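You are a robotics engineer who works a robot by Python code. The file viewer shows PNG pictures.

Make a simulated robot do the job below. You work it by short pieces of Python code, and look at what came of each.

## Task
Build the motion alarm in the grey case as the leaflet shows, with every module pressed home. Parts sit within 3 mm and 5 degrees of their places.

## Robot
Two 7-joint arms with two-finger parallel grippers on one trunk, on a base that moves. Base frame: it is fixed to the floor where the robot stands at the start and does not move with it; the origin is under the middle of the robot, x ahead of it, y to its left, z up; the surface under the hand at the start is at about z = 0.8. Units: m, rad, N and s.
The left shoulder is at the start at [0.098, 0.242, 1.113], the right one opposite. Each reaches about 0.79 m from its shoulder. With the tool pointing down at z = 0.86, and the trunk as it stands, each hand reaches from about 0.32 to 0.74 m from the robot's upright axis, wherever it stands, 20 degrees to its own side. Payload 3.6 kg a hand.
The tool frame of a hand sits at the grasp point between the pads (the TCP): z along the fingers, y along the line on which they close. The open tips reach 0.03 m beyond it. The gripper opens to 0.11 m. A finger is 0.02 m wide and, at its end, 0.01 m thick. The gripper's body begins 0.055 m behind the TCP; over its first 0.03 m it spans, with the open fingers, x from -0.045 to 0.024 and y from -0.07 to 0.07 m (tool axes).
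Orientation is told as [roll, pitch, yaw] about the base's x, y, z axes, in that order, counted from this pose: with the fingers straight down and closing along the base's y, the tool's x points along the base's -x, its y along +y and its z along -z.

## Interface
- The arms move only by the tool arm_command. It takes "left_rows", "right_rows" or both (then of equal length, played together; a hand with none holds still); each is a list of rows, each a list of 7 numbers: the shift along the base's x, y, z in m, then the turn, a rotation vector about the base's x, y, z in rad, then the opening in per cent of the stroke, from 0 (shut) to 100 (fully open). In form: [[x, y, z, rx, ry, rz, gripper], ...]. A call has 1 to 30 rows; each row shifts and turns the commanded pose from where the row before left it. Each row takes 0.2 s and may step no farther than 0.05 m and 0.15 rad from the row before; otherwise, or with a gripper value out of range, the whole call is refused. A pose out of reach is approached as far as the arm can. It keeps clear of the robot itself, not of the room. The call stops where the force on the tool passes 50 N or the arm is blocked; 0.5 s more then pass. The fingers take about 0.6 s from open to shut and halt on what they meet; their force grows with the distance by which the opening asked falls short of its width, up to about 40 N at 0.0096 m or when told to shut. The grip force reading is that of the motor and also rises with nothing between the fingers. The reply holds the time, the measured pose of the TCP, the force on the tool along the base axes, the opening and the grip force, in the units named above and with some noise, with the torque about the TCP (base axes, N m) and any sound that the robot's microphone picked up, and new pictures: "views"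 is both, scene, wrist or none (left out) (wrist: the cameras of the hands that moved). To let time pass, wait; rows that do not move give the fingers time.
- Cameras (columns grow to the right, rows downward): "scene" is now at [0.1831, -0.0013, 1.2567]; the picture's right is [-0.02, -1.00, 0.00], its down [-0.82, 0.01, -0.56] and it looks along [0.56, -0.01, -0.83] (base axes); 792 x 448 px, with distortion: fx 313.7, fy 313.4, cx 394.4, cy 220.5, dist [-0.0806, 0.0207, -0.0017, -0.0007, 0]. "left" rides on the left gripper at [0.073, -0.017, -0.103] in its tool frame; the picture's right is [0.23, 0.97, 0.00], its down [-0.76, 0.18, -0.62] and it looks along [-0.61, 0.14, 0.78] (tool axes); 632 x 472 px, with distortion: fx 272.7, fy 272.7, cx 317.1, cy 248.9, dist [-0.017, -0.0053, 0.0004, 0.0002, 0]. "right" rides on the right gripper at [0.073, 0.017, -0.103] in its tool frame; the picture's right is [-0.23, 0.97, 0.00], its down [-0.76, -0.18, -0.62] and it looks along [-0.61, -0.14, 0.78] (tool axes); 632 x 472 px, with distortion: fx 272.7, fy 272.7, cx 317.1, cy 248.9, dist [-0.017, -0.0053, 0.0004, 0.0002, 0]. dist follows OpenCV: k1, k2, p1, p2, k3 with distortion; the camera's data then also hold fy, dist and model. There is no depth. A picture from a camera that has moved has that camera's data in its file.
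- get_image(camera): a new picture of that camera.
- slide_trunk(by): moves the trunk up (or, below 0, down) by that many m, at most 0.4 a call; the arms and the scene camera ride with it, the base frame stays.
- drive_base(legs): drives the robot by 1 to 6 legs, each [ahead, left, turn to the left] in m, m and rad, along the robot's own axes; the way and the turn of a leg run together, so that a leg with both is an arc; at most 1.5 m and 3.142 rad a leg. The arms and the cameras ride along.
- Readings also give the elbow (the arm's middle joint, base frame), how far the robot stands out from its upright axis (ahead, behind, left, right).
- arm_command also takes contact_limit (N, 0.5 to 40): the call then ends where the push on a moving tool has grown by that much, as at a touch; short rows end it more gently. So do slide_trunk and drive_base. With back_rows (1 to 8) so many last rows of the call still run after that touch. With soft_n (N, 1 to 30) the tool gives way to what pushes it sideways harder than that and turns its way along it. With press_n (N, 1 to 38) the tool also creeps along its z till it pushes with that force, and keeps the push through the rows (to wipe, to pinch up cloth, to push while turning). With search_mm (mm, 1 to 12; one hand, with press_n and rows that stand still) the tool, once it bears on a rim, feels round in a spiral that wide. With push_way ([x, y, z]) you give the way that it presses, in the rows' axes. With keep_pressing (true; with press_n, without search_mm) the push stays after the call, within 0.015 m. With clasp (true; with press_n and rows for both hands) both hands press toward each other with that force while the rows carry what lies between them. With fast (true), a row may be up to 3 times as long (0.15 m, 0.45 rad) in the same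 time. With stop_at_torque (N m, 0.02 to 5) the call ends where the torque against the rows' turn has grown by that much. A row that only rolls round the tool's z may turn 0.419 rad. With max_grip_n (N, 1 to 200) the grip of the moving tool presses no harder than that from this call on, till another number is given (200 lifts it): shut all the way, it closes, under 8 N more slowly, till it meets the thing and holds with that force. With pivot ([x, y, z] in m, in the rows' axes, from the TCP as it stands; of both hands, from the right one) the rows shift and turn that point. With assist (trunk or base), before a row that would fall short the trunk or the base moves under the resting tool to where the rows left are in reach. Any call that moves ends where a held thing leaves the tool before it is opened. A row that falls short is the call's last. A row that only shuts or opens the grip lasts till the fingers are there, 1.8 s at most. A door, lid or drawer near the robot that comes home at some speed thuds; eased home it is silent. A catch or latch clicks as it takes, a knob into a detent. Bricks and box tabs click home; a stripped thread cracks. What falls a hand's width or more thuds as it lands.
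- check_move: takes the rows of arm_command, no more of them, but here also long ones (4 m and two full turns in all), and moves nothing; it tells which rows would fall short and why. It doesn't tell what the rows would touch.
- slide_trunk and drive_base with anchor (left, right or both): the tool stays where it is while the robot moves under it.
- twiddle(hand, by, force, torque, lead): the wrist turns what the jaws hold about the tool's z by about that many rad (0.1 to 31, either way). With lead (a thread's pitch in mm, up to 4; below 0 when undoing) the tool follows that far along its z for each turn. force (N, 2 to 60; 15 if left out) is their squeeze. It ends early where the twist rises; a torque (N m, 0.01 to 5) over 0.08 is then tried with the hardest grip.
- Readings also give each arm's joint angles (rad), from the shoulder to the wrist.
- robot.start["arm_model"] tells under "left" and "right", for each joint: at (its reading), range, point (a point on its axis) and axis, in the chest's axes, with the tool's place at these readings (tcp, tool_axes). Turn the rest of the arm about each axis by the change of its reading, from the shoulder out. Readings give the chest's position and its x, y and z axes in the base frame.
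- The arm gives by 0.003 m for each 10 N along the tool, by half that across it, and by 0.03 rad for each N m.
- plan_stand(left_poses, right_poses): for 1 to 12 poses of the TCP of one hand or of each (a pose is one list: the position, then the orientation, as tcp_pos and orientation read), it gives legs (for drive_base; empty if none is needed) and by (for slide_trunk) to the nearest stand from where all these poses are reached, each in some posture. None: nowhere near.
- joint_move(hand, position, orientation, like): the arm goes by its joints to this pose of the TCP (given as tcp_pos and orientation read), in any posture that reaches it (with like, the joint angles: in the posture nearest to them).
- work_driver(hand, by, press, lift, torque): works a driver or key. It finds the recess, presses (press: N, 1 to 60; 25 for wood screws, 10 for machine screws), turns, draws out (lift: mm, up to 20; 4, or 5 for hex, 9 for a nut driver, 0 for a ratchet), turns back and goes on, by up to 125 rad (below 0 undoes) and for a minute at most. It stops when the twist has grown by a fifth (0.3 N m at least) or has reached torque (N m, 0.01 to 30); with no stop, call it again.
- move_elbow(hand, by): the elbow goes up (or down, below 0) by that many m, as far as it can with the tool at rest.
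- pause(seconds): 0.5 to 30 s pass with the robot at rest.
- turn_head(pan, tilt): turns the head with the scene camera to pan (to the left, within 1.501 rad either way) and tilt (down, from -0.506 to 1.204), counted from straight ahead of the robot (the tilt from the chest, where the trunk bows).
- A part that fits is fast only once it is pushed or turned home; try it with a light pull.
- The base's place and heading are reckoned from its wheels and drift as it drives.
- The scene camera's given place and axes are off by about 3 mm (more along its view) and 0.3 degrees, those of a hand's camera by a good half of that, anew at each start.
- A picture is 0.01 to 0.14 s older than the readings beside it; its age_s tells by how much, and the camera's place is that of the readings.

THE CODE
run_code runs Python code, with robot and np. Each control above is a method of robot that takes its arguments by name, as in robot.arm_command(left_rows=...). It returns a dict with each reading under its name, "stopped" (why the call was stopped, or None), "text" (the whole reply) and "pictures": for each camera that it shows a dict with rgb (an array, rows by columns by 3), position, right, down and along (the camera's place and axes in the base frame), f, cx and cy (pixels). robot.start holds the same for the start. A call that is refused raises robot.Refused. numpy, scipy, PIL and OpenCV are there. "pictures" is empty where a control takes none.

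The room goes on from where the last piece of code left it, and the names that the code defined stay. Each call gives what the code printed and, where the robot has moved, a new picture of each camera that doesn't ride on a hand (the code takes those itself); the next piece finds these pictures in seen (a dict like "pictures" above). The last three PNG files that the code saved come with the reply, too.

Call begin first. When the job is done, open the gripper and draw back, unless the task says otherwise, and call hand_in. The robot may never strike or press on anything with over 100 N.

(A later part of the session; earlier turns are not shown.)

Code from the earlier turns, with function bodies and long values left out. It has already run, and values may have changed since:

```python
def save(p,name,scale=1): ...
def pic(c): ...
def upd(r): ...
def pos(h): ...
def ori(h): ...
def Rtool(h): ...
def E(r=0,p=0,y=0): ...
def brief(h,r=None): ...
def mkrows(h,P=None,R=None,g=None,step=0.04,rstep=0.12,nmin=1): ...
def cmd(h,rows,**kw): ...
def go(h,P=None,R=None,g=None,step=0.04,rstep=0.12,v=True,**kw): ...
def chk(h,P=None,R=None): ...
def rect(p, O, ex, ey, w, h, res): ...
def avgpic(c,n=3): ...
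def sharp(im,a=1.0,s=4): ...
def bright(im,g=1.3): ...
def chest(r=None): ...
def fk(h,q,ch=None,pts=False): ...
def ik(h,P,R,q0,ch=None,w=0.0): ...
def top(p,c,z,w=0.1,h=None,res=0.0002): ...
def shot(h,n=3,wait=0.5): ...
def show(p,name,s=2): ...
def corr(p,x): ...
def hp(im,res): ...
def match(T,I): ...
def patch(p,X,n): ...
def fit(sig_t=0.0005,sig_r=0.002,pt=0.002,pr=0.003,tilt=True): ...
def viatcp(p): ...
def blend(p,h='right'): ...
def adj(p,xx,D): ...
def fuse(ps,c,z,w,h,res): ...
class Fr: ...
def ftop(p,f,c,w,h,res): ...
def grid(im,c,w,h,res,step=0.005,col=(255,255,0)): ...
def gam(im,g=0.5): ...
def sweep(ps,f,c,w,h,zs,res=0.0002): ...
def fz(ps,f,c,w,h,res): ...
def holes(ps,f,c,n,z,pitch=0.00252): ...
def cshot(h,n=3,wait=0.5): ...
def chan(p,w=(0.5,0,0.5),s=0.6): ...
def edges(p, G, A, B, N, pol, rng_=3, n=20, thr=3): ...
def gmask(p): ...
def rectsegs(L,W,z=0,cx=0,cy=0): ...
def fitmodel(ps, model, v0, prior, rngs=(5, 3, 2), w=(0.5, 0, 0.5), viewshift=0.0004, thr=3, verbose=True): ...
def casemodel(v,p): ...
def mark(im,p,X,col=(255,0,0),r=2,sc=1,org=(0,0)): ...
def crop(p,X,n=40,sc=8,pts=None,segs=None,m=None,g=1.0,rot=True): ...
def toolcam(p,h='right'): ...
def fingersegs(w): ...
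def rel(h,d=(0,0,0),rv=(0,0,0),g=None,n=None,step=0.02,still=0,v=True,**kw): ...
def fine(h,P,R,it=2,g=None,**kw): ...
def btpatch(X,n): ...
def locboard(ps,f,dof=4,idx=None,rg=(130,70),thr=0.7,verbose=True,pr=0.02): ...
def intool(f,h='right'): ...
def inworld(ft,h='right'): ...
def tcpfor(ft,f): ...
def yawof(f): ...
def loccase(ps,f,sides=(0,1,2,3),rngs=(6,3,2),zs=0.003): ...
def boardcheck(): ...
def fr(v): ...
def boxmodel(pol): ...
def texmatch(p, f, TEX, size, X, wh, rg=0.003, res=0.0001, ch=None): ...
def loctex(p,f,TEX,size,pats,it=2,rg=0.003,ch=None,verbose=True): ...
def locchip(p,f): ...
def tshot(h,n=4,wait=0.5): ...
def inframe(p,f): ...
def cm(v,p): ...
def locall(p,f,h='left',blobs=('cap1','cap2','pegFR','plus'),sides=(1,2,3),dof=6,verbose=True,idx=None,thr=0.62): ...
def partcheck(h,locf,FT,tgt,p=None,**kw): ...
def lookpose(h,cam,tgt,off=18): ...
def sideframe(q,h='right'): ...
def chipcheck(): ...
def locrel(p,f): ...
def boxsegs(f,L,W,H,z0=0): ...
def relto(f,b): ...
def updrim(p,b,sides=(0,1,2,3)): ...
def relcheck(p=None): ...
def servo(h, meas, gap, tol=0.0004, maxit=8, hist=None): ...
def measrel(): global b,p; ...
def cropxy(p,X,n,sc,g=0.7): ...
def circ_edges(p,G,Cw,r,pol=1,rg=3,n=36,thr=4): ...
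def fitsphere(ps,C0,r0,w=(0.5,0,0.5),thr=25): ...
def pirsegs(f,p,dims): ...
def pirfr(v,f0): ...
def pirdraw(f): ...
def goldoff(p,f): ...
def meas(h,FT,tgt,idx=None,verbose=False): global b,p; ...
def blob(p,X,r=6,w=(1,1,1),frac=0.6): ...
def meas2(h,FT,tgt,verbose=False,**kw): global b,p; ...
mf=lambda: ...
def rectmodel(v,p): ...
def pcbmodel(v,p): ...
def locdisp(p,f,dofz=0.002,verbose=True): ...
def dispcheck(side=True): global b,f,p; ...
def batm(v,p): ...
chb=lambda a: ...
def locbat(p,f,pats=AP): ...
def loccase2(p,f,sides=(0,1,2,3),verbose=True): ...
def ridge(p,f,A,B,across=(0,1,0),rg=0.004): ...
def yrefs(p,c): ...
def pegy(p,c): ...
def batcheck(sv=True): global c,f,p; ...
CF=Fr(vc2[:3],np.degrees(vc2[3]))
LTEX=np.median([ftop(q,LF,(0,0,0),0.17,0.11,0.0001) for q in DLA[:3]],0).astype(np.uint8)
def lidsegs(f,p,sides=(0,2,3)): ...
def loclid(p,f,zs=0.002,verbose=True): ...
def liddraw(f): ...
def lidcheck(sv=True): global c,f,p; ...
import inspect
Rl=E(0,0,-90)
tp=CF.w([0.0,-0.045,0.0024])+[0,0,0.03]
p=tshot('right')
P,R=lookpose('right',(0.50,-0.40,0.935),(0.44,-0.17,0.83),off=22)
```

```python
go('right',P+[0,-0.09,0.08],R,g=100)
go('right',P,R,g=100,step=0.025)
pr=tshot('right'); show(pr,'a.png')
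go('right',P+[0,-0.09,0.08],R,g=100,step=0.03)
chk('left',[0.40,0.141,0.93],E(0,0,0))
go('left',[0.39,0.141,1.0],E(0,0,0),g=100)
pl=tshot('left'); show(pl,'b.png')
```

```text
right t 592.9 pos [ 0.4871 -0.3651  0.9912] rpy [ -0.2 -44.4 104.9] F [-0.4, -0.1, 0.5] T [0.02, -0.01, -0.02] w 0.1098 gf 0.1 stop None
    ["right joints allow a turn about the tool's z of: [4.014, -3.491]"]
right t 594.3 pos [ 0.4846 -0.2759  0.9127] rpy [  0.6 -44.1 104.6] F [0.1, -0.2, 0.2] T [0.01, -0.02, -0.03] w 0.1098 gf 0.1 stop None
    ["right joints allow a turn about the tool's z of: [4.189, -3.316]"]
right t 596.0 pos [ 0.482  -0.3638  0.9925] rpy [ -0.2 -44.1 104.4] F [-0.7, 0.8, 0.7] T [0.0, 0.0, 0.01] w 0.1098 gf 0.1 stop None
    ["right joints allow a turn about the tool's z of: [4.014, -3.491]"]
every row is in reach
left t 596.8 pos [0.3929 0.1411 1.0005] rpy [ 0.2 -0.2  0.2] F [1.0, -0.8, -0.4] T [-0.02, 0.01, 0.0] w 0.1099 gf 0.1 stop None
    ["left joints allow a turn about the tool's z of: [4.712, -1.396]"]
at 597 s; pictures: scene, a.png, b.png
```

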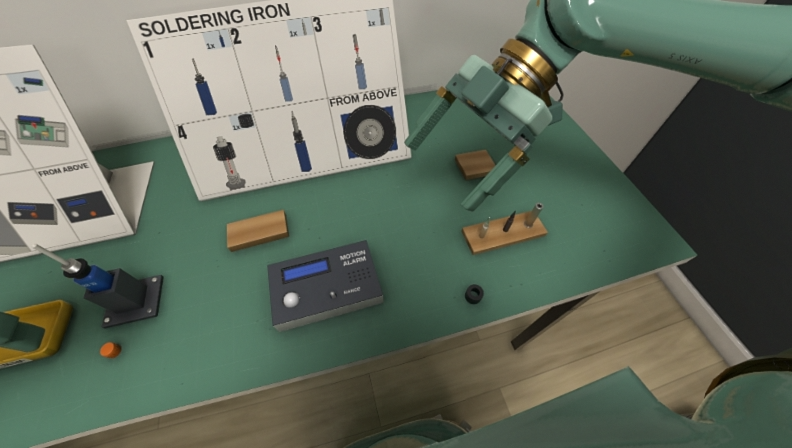

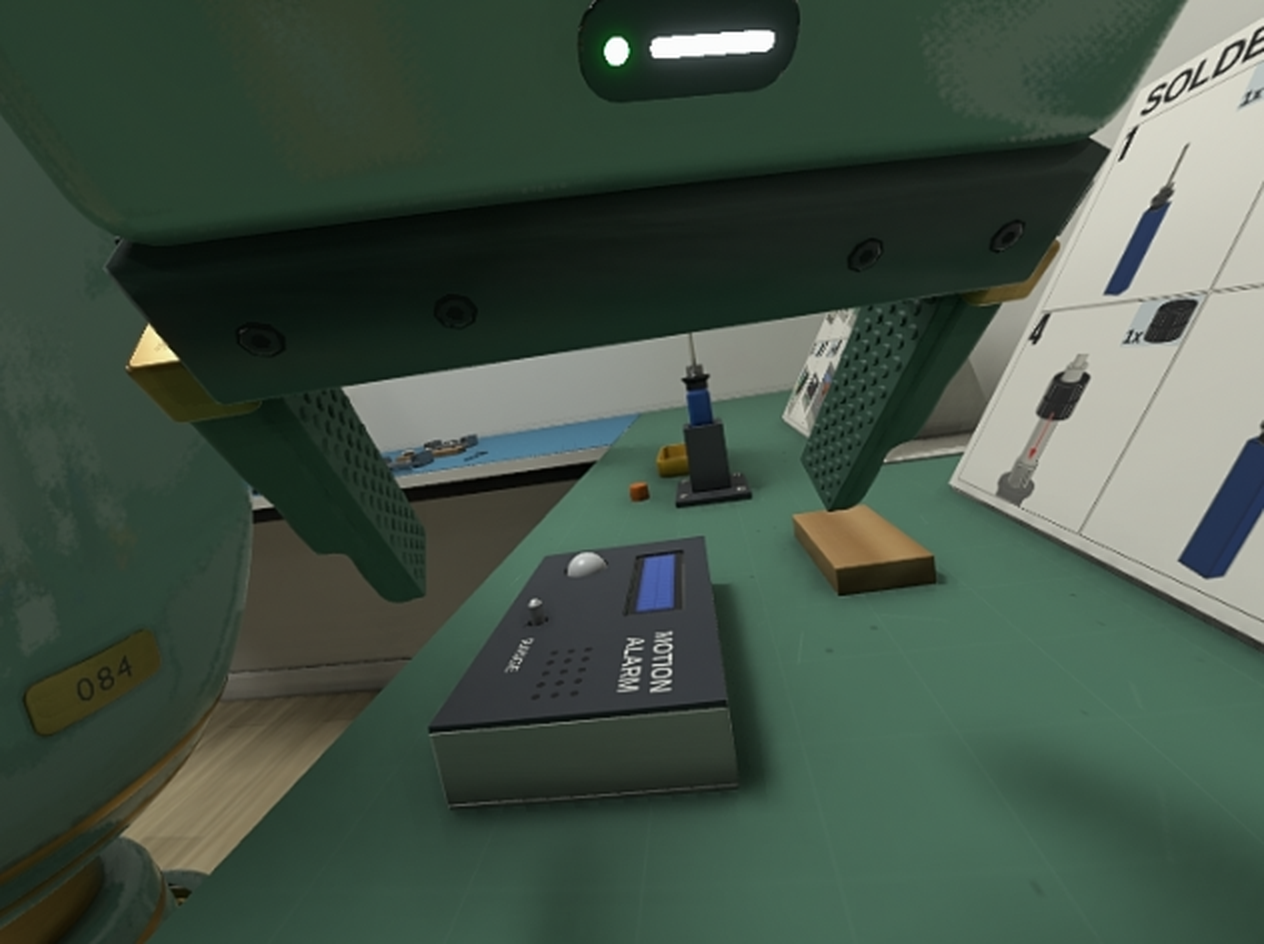

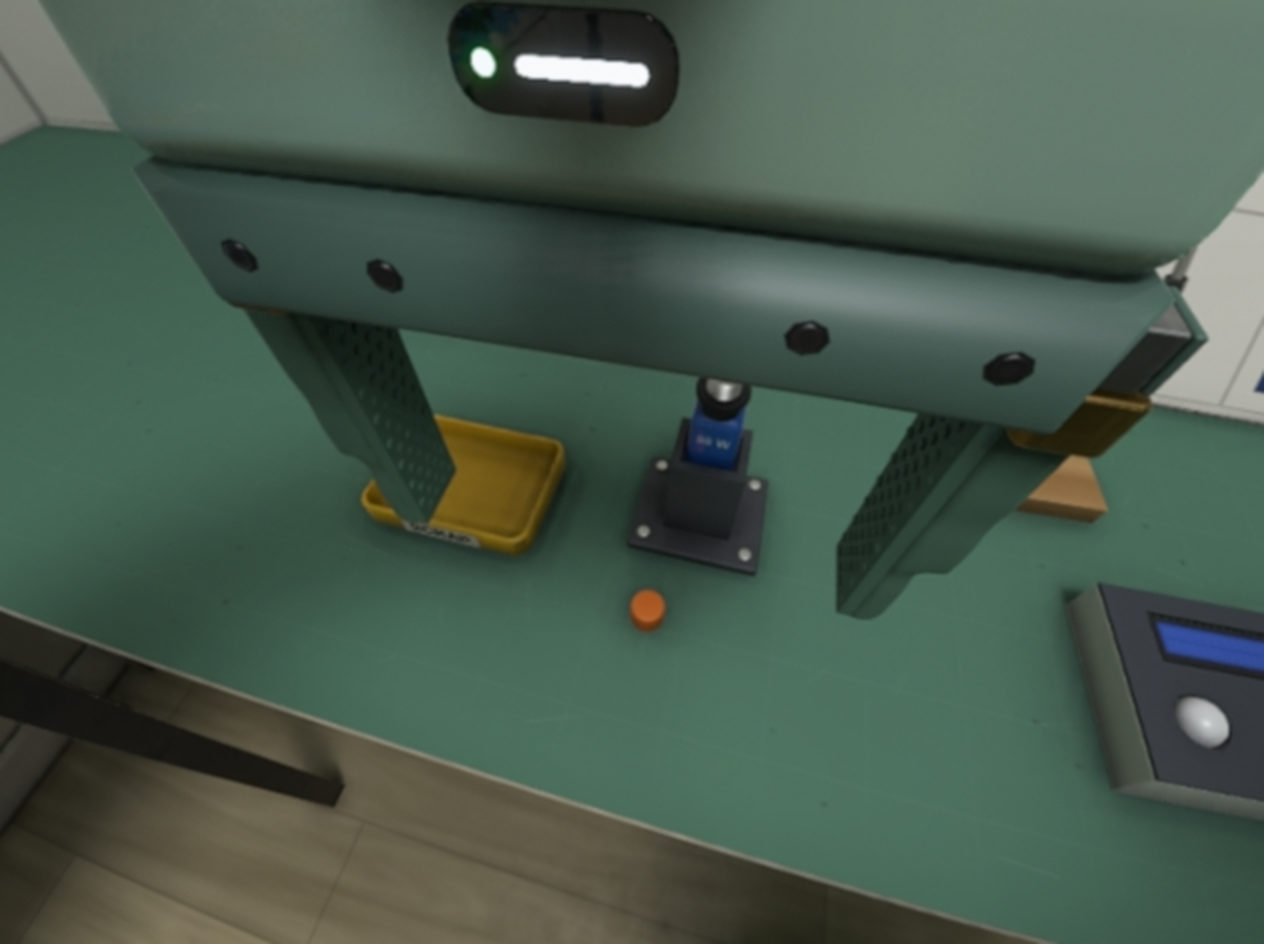

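```python
save(crop(pr,CF.w([-0.029,-0.010,0.006]),50,16,g=0.7),'c.png')
go('left',[0.40,0.141,0.90],E(0,0,0),g=60,step=0.025)
p1=tshot('left')
go('left',[0.425,0.141,0.865],E(0,0,0),g=60,step=0.015)
p2=tshot('left')
save(np.hstack([crop(q,[0.438,0.141,0.81],70,10,g=0.8) for q in (p1,p2)]),'a.png')
r=robot.turn_head(pan=0.6,tilt=0.95); upd(r)
save(r['pictures']['scene']['rgb'],'b.png')
```

```text
left t 598.8 pos [0.3999 0.1386 0.8978] rpy [0.  0.4 0.2] F [-0.5, -1.3, 0.0] T [0.01, 0.04, 0.03] w 0.09 gf 0.0 stop None
    ["left joints allow a turn about the tool's z of: [4.363, -1.571]"]
left t 601.2 pos [0.4255 0.1428 0.8671] rpy [ 0.2 -0.2 -0.4] F [-0.3, -0.8, -0.3] T [0.03, -0.03, 0.02] w 0.066 gf 0.0 stop None
    ["left joints allow a turn about the tool's z of: [4.363, -1.571]"]
at 603 s; pictures: scene, c.png, a.png, b.png
```

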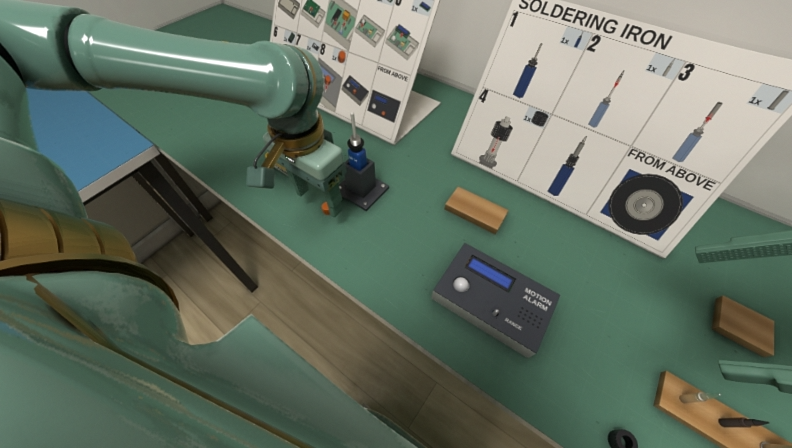

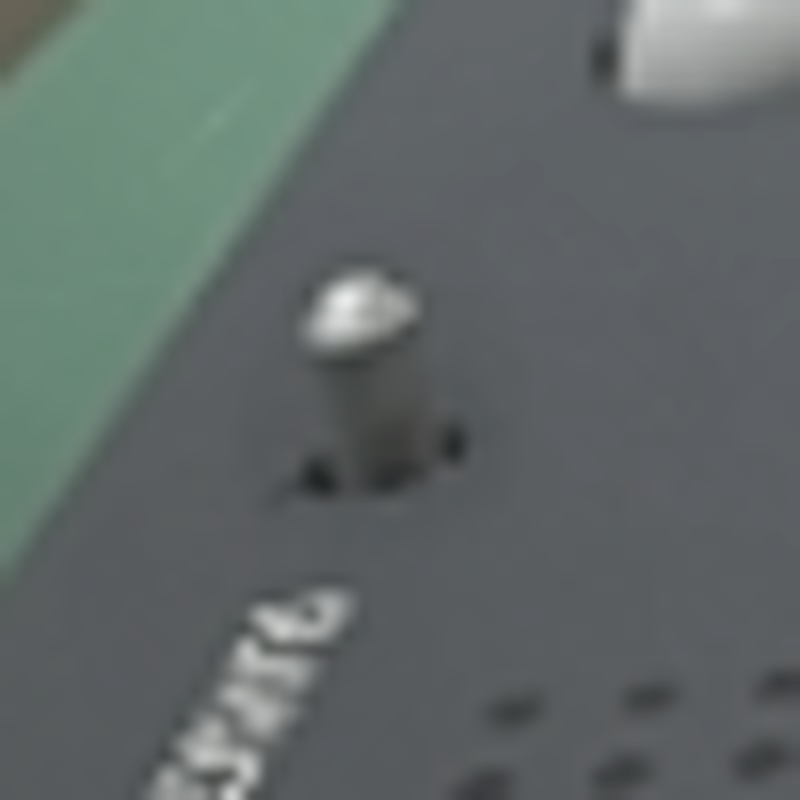

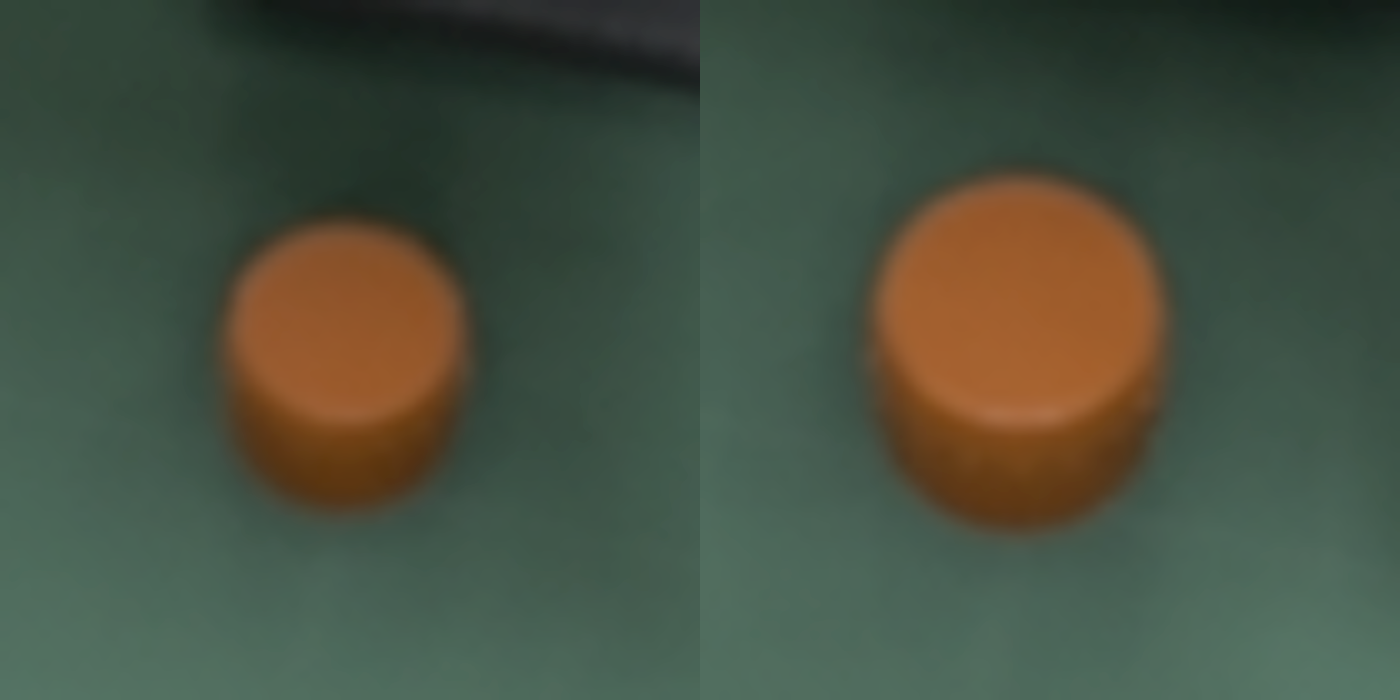

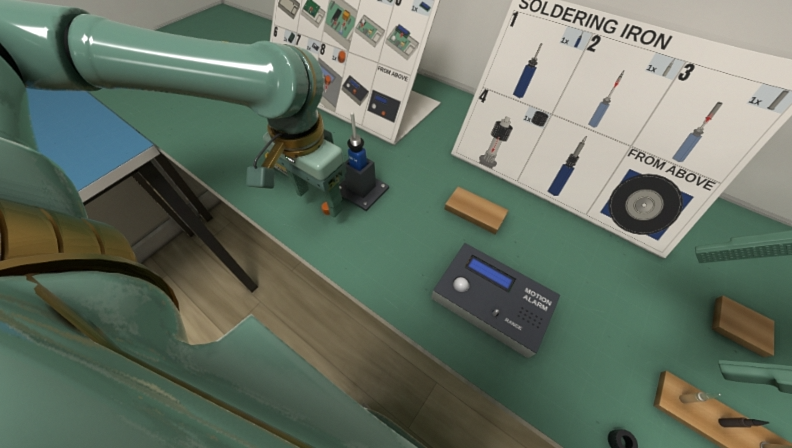

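```python
def cylsegs(f,r,h,p,pol=1,n=32,skip=None):
    # silhouette of cylinder: base centre f.o, axis f z
    cam=f.l(p['position']); a0=np.arctan2(cam[1],cam[0]); out=[]
    for k in range(n):
        t=2*np.pi*(k+.5)/n; a=a0+t; near=np.cos(t)>0
        N=np.array([np.cos(a),np.sin(a),0]); Tg=np.array([-np.sin(a),np.cos(a),0]); X=r*N+[0,0,0 if near else h]
        if skip and skip(X,t): out.append(None); continue
        out.append((f.w(X-Tg*1e-4),f.w(X+Tg*1e-4),f.R@N,pol))
    return out
_edges=edges
def edges(p,G,A,B,N,pol,rng_=3,n=20,thr=3):
    if np.linalg.norm(B-A)<3e-4: n=1
    return _edges(p,G,A,B,N,pol,rng_,n,thr)
v,pp=fitmodel([p1,p2],lambda v,p: cylsegs(Fr([v[0],v[1],0.8],0),v[2],v[3],p),[0.439,0.141,0.009,0.013],[.005,.005,.003,.005],rngs=(6,3,2),w=(1,-1,0),thr=4)
vk=v
save(np.hstack([crop(q,[v[0],v[1],0.807],70,10,g=0.8,pts=[s[0] for s in cylsegs(Fr([v[0],v[1],0.8],0),v[2],v[3],q)]) for q in pp]),'a.png')
```

```text
fit [0.4374 0.1413 0.0092 0.0145] n 64 med 0.049 shifts [0.0001 0.0009 0.0002]
at 603 s; pictures: a.png
```

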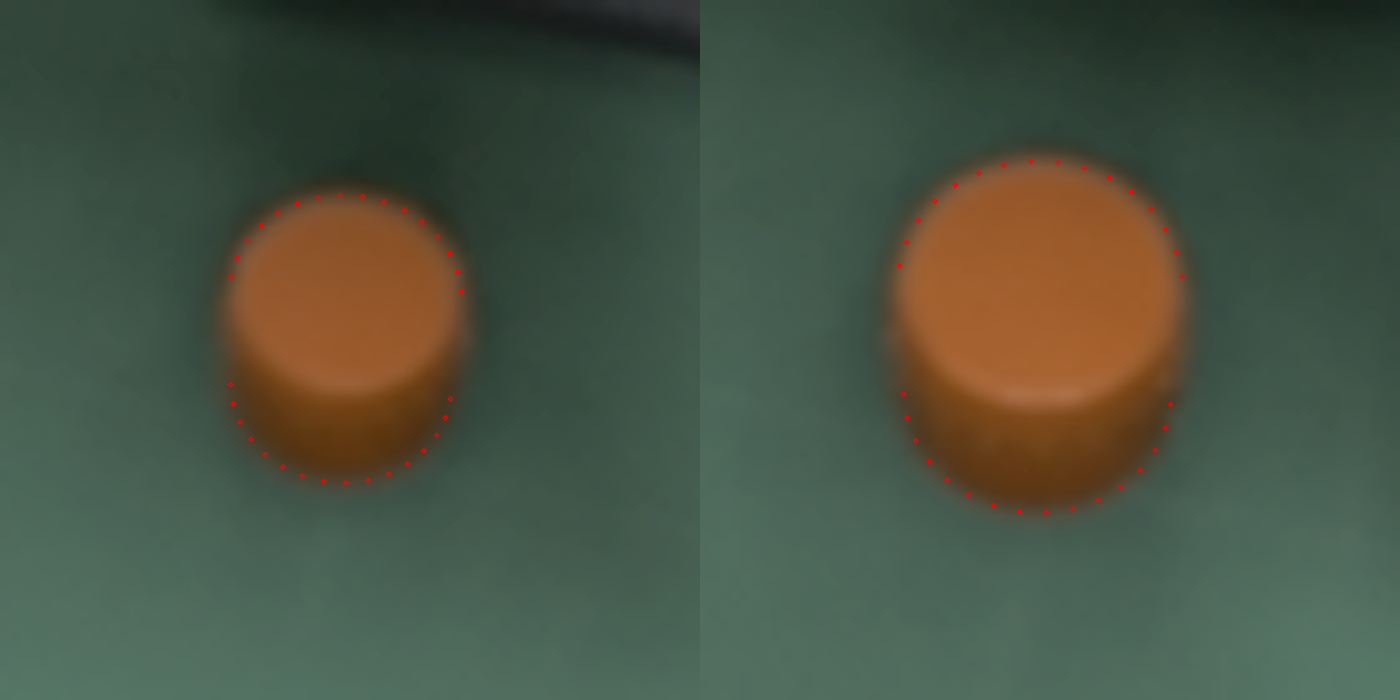

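```python
R0=E(0,0,0)
def locknob(p,f,zs=0.0003,verbose=True,skip=None):
    mk=lambda v: Fr(f.w(v[:3]),R=f.R)
    v,_=fitmodel([p],lambda v,p: cylsegs(mk(v),vk[2],vk[3],p,skip=skip),[0,0,0],[.004,.004,zs],rngs=(6,3,2),w=(1,-1,0),thr=4,viewshift=1e-7,verbose=verbose); return mk(v)
go('left',[0.4365,0.1413,0.852],R0,g=40,step=0.008,contact_limit=6)
p=tshot('left'); KF=locknob(p,Fr([vk[0],vk[1],0.8],0)); print(KF.o)
go('left',[KF.o[0],KF.o[1],0.8335],R0,g=40,step=0.006,contact_limit=6)
p=tshot('left'); KF=locknob(p,KF); print(KF.o,KF.o-pos('left'))
show(p,'a.png')
```

```text
left t 604.8 pos [0.4351 0.1416 0.8516] rpy [-0.3  0.1  0.2] F [-0.3, -0.7, 0.6] T [-0.01, -0.01, 0.0] w 0.0451 gf 0.1 stop None
    ["left joints allow a turn about the tool's z of: [4.363, -1.571]"]
fit [-0.0001  0.0004  0.0002] n 32 med 0.072 shifts [0. 0. 0.]
[0.4372 0.1416 0.8002]
left t 606.7 pos [0.4367 0.1423 0.8324] rpy [0.1 0.  0.2] F [0.4, 0.9, -0.2] T [0.03, -0.02, 0.03] w 0.0453 gf 0.0 stop None
    ["left joints allow a turn about the tool's z of: [4.363, -1.571]"]
fit [-0.0009 -0.     -0.    ] n 32 med 0.108 shifts [0. 0. 0.]
[0.4364 0.1416 0.8001] [-0.     -0.0002 -0.0328]
at 607 s; pictures: scene, a.png
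```

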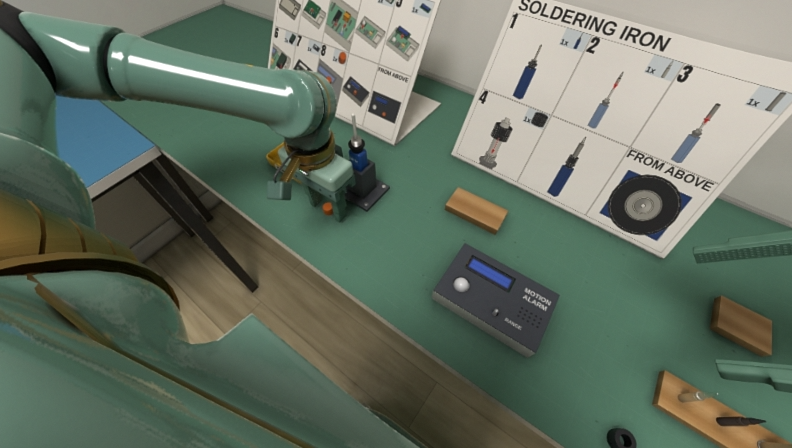

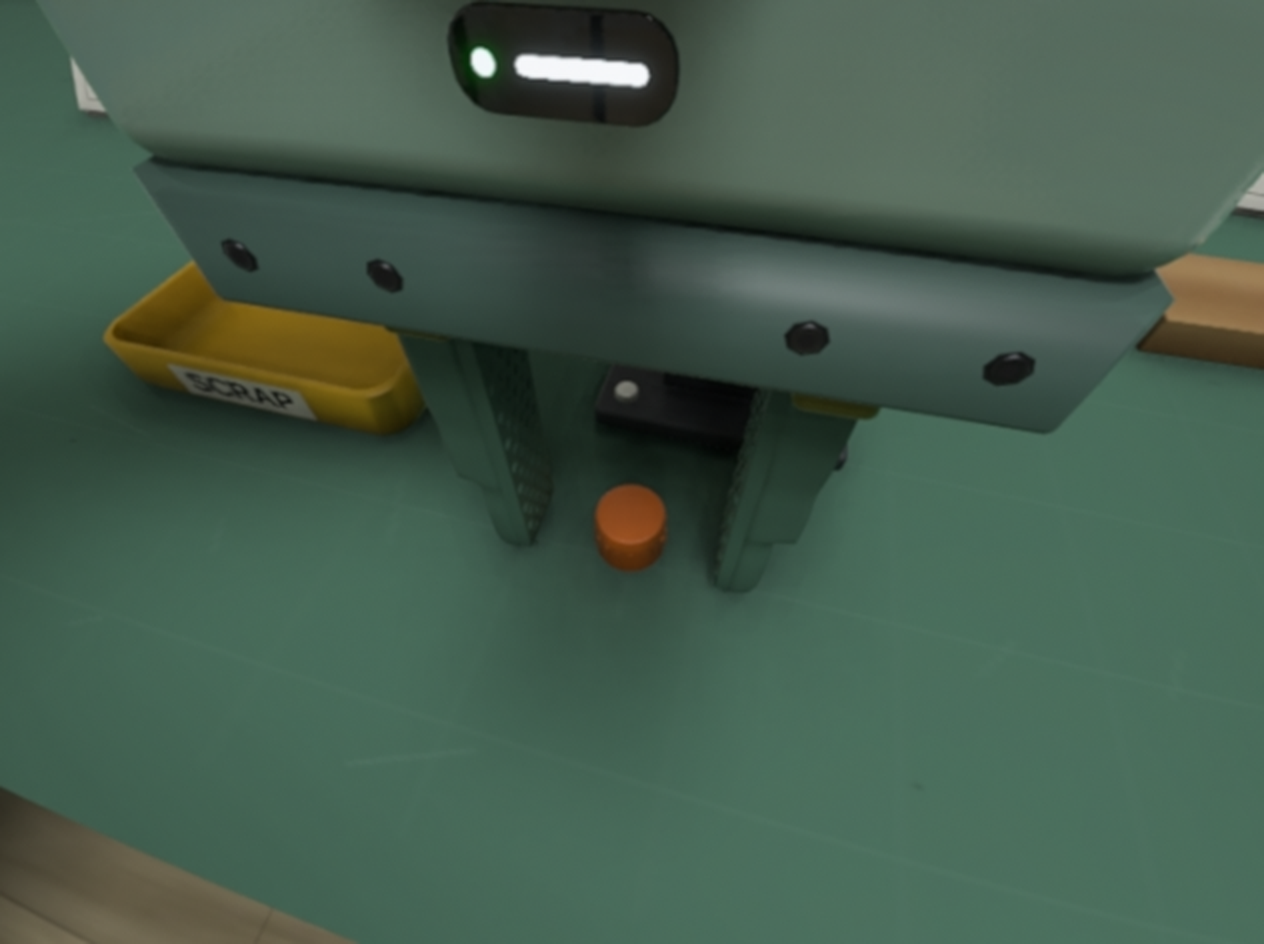

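```python
rel('left',g=22,still=2)
rel('left',g=0,still=6,max_grip_n=25)
p=tshot('left'); KT=intool(Fr(KF.o,0),'left'); print(KT.o)
rel('left',[-0.004,0,0.02],step=0.008)
go('left',[0.39,0.141,0.93],R0,step=0.02)
p=tshot('left'); 
sk=lambda X,t: abs(X[1])>0.0075
f=locknob(p,inworld(KT,'left'),skip=sk); print(intool(f,'left').o)
save(crop(p,f.w([0,0,0.007]),100,8,g=0.8,pts=[s[0] for s in cylsegs(f,vk[2],vk[3],p)]),'a.png')
```

```text
left t 609.0 pos [0.4366 0.1422 0.8324] rpy [ 0.1  0.1 -0.1] F [-0.2, 0.1, 0.8] T [0.02, 0.0, 0.02] w 0.0239 gf 0.0 stop None
    ["left joints allow a turn about the tool's z of: [4.363, -1.571]"]
left t 611.0 pos [0.4357 0.1424 0.8343] rpy [ 0.   0.2 -0.2] F [-0.3, 0.2, -0.3] T [-0.03, -0.03, 0.0] w 0.018 gf 22.9 stop None
    ["left joints allow a turn about the tool's z of: [4.363, -1.571]"]
[-0.0008 -0.0008  0.0342]
left t 612.4 pos [0.4317 0.1426 0.8528] rpy [ 0.   0.  -0.2] F [0.4, 0.1, -0.7] T [0.01, 0.01, 0.01] w 0.018 gf 22.3 stop None
    ["left joints allow a turn about the tool's z of: [4.363, -1.571]"]
left t 613.9 pos [0.3934 0.1402 0.9281] rpy [ 0.   0.2 -0.2] F [0.0, 0.4, -0.4] T [-0.02, 0.03, -0.02] w 0.018 gf 22.8 stop None
    ["left joints allow a turn about the tool's z of: [4.538, -1.396]"]
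fit [-0.0001  0.0011  0.0004] n 20 med 0.269 shifts [0. 0. 0.]
[-0.0007  0.0003  0.0338]
at 614 s; pictures: scene, a.png
```

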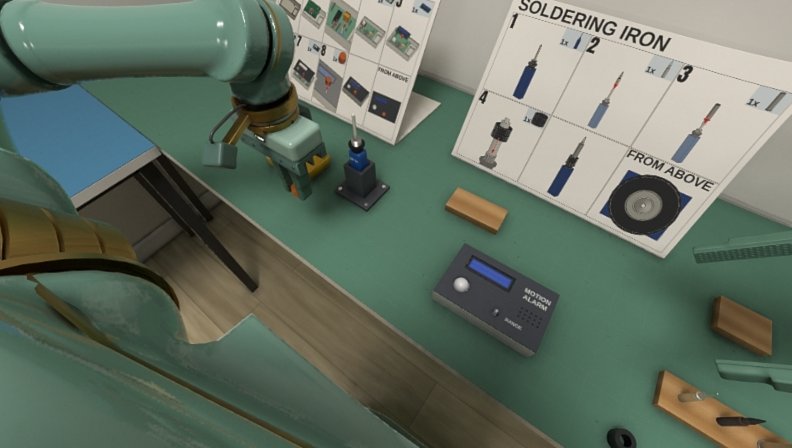

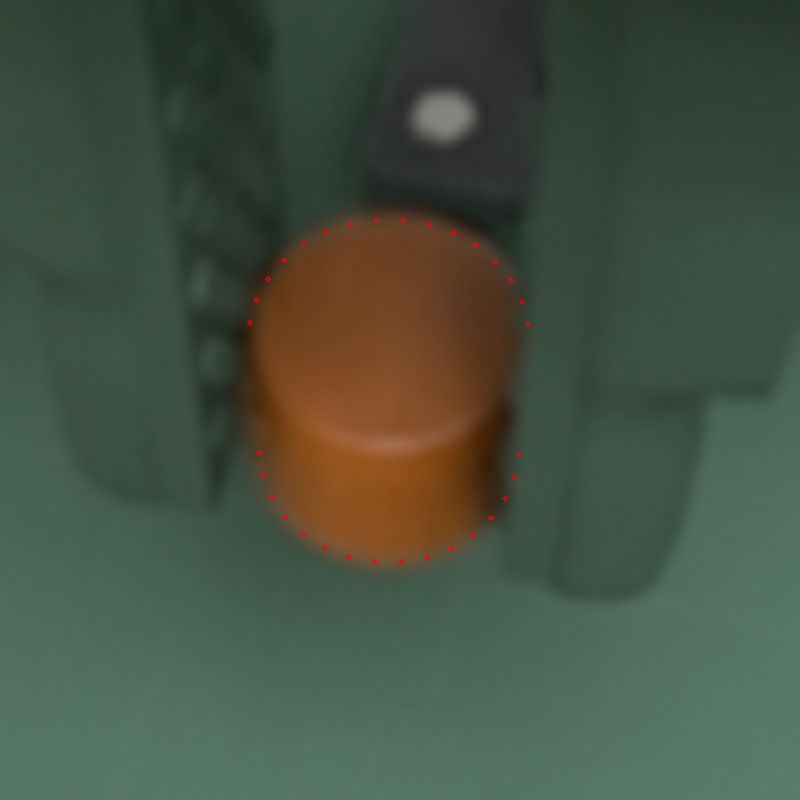

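```python
KT=intool(f,'left')
SH=CF.w([-0.029,-0.010,0.0115]); print(SH)
chk('left',[SH[0],SH[1],0.87],R0)
go('left',[0.39,0.0,0.93],R0,step=0.03)
go('left',[SH[0]+0.0,SH[1],0.905],R0,step=0.03)
Pv,Rv=lookpose('right',(0.46,-0.45,0.935),(0.42,-0.182,0.845),off=22); print(Pv,Rv.as_euler('xyz',degrees=True)); chk('right',Pv,Rv)
upd(robot.turn_head(pan=0.1,tilt=0.95))
p=tshot('left'); show(p,'a.png')
```

```text
[ 0.4213 -0.1817  0.8407]
every row is in reach
left t 615.8 pos [ 0.3865 -0.0011  0.9315] rpy [-0.1 -0.2  0.3] F [-0.6, -0.1, -0.6] T [-0.04, -0.02, -0.04] w 0.018 gf 23.0 stop None
    ["left joints allow a turn about the tool's z of: [5.76, -1.222]"]
left t 617.8 pos [ 0.4229 -0.1821  0.9054] rpy [ 0.2  0.  -0.1] F [-1.0, -0.6, -0.1] T [-0.01, 0.05, 0.0] w 0.018 gf 22.8 stop None
    ["left joints allow a turn about the tool's z of: [5.934, -1.745]"]
[ 0.4582 -0.3231  0.9239] [  0.     -49.6265  98.4889]
every row is in reach
at 620 s; pictures: scene, a.png
```

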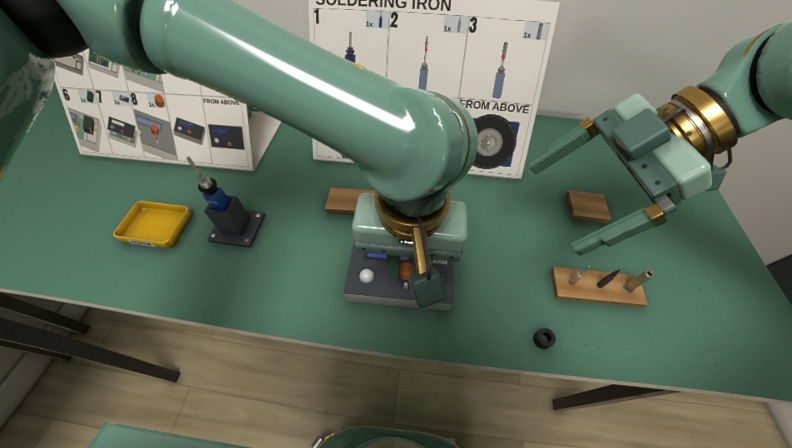

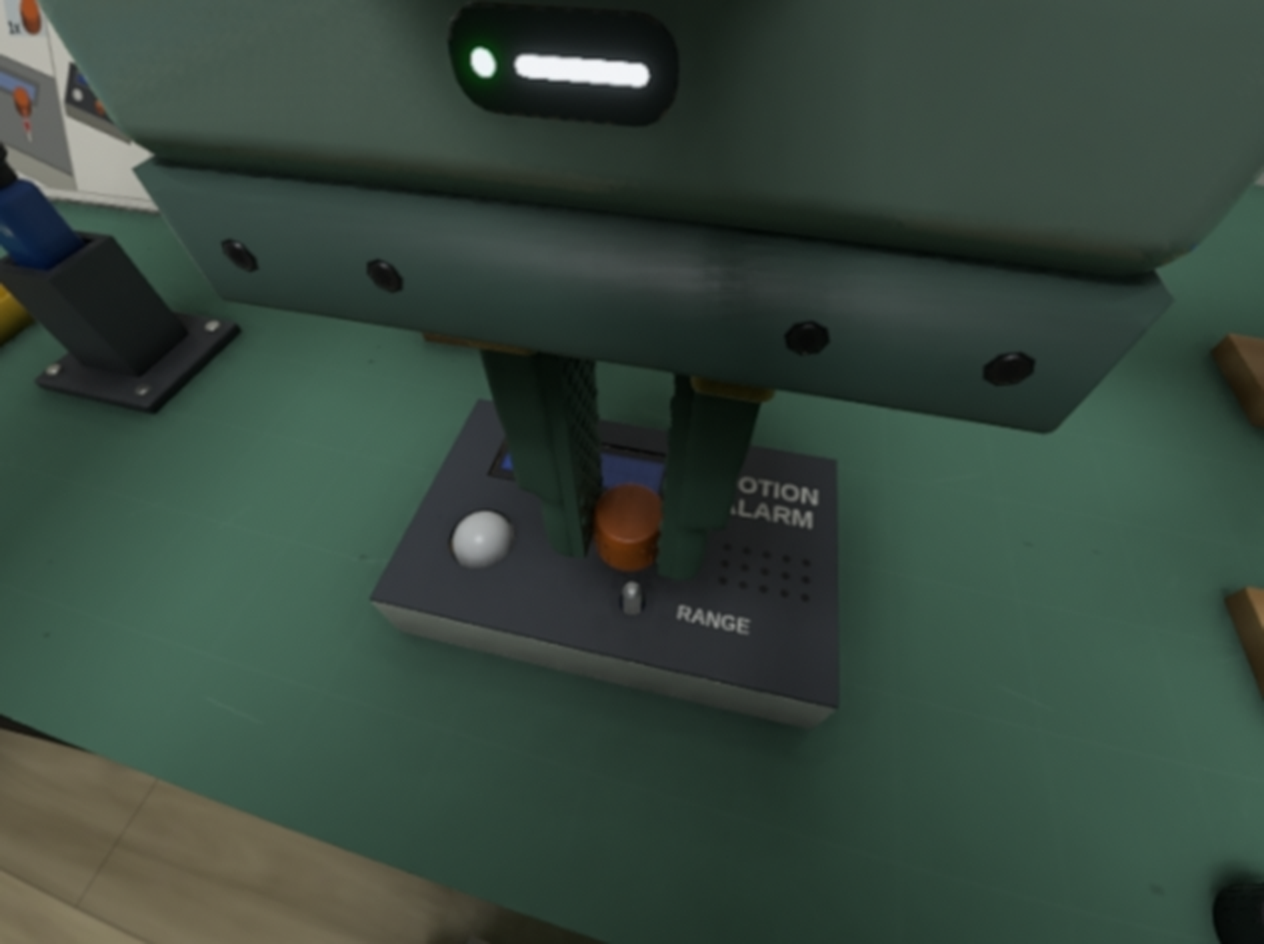

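```python
go('right',Pv,Rv,g=100,step=0.02)
pr=tshot('right'); pl=tshot('left')
LF=Fr(CF.w([0,0,0.0024]),R=CF.R)
ims=[]
for q in (pl,pr):
    ims.append(crop(q,SH+[0,0,0.012],80,10,g=0.7,pts=[SH,CF.w([-0.029,-0.010,0.0024]),inworld(KT,'left').o]))
save(np.hstack(ims),'a.png'); show(pr,'b.png')
```

```text
right t 621.1 pos [ 0.4583 -0.3246  0.9231] rpy [ -0.4 -49.8  98.7] F [-0.4, 0.2, -1.0] T [0.05, 0.01, -0.05] w 0.1098 gf 0.1 stop None
    ["right joints allow a turn about the tool's z of: [4.189, -3.491]"]
at 622 s; pictures: scene, a.png, b.png
```

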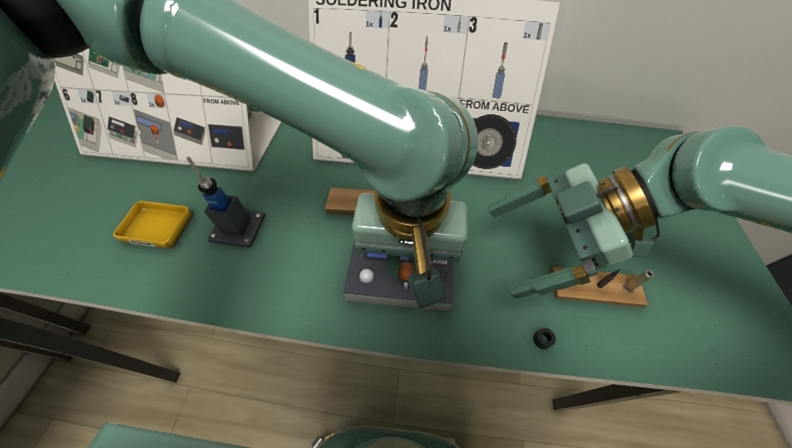

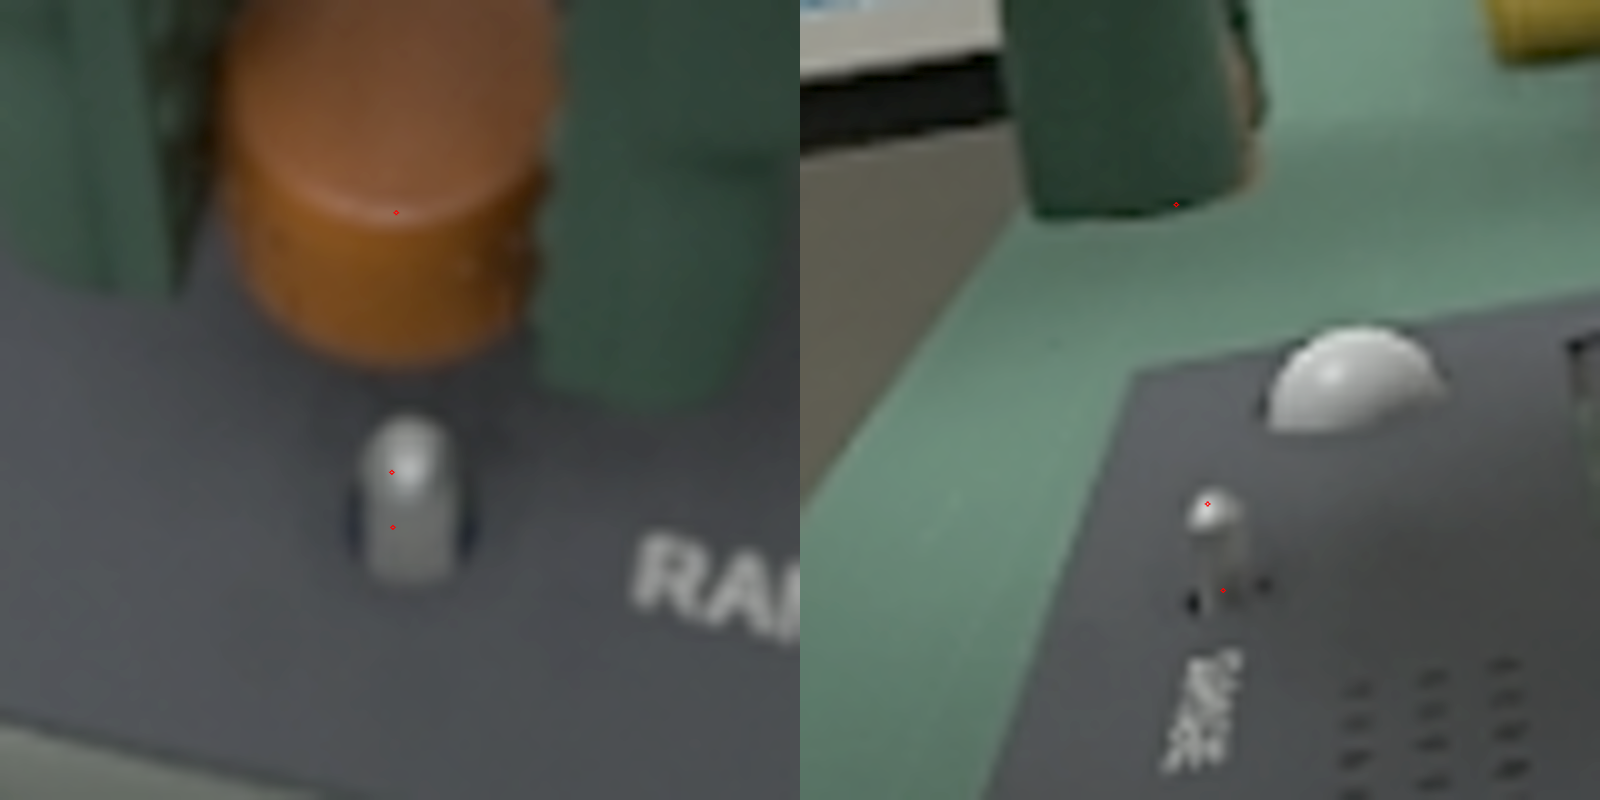

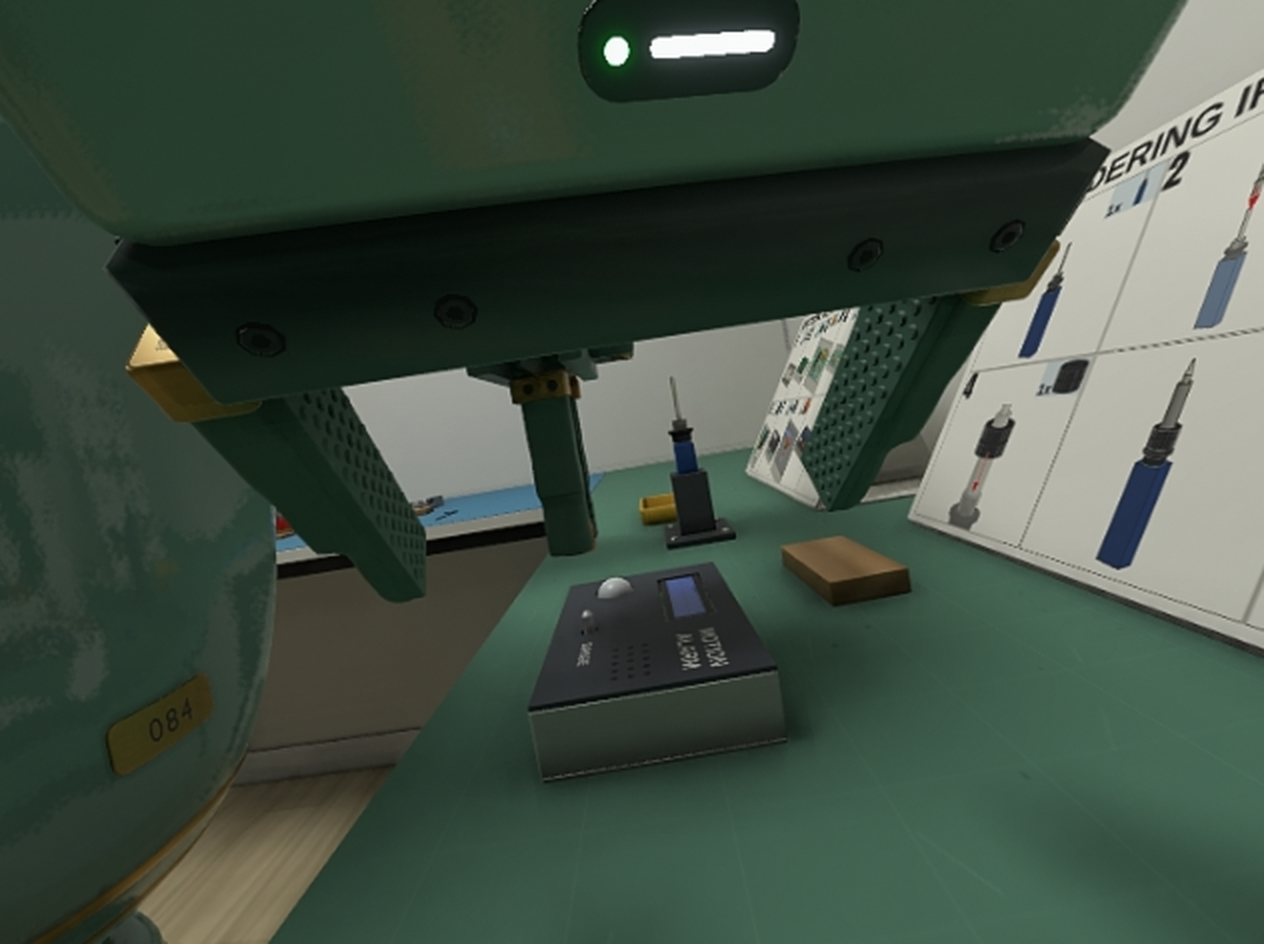

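```python
print(LTEX.shape)
save(LTEX if LTEX.dtype==np.uint8 else np.clip(LTEX,0,255).astype(np.uint8),'b.png')
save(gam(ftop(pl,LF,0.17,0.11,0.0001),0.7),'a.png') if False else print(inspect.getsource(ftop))
```

```text
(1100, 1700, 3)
at 622 s; pictures: b.png
```

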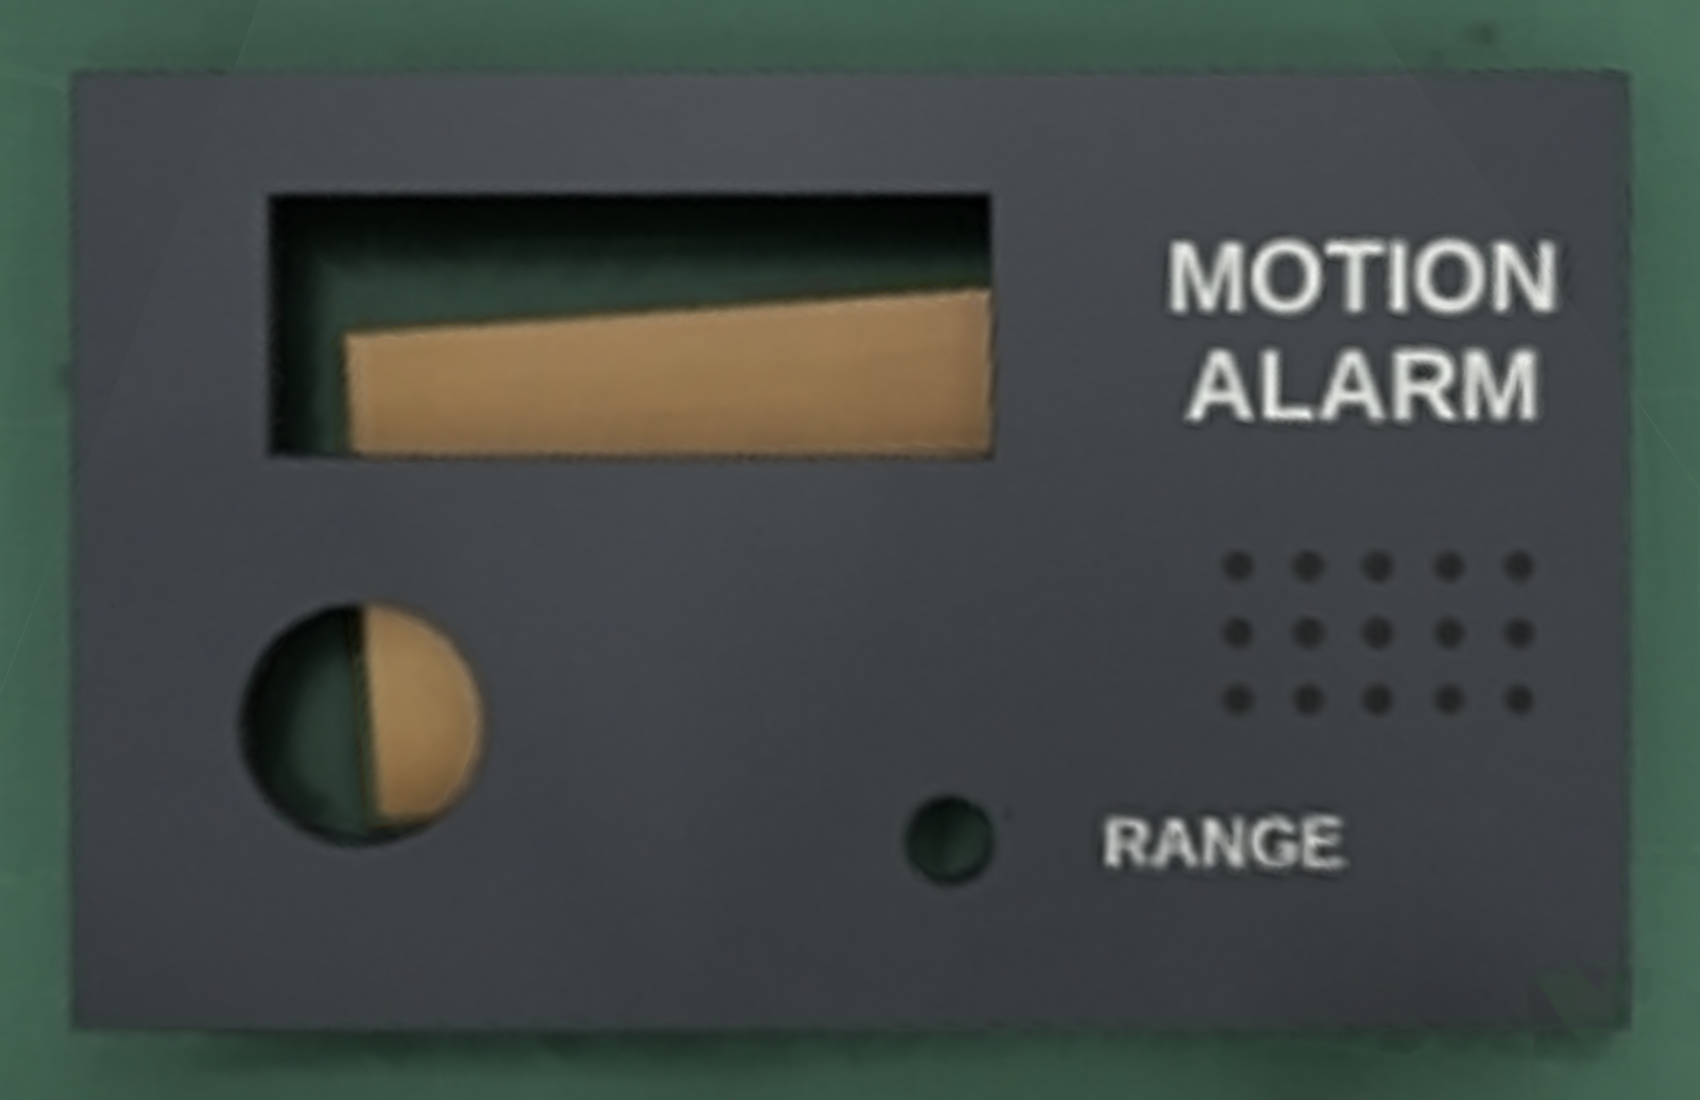

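```python
def lidsegs2(f,p):
    S=[]
    seg=lambda a,b,n,pol: S.append((f.w([*a,0]),f.w([*b,0]),f.R@np.array([*n,0.]),pol))
    seg((-0.048,-0.078),(-0.048,0.078),(-1,0),-1)
    seg((-0.048,0.078),(0.02,0.078),(0,1),-1)
    seg((-0.048,-0.078),(0.03,-0.078),(0,-1),-1)
    seg((0.048,-0.078),(0.048,-0.055),(1,0),-1)
    return S
def kcheck(sv=True):
    global p,LF,kf
    p=tshot('left'); f0=LF
    mk=lambda v: Fr(f0.w(v[:3]),R=f0.R@E(0,0,np.degrees(v[3])).as_matrix())
    v,_=fitmodel([p],lambda v,p: lidsegs2(mk(v),p),[0,0,0,0],[.003,.003,.001,.03],rngs=(5,2,2),w=(0,1,0),thr=3,viewshift=1e-7,verbose=sv); g=mk(v)
    g2=loctex(p,g,LTEX,(0.17,0.11),[((-0.029,-0.042),(0.018,0.010)),((-0.008,-0.060),(0.02,0.02))],verbose=sv)
    kf=locknob(p,inworld(KT,'left'),skip=sk,verbose=sv)
    d=g.l(kf.o)-[-0.029,-0.010,0]; d2=g2.l(kf.o)-[-0.029,-0.010,0]
    print('knob-shaft',d*1000,d2*1000,'lid',g)
    if sv:
        ring=[g.w([-0.029+0.0045*np.cos(t),-0.010+0.0045*np.sin(t),0]) for t in np.linspace(0,6.28,13)]
        save(crop(p,g.w([-0.02,0,0]),320,5,m=200,g=0.7,segs=liddraw(g),pts=ring+[s[0] for s in cylsegs(kf,vk[2],vk[3],p)]),'a.png')
    return g.R@((d+d2)/2)
kcheck()
```

```text
fit [ 0.0001 -0.0013  0.0009 -0.0006] n 80 med 0.086 shifts [0. 0. 0.]
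tex Fr([ 0.4509 -0.173   0.8325], rpy [0.  0.  0.1]) [0.93, 0.87] scale 1.0007
fit [-0.0001 -0.0002  0.0004] n 20 med 0.284 shifts [0. 0. 0.]
knob-shaft [ 2.0015  1.0575 39.6215] [ 1.5069  1.1222 39.6215] lid Fr([ 0.4504 -0.1729  0.8325], rpy [ 0.  0. -0.])
at 623 s; pictures: scene, a.png
```

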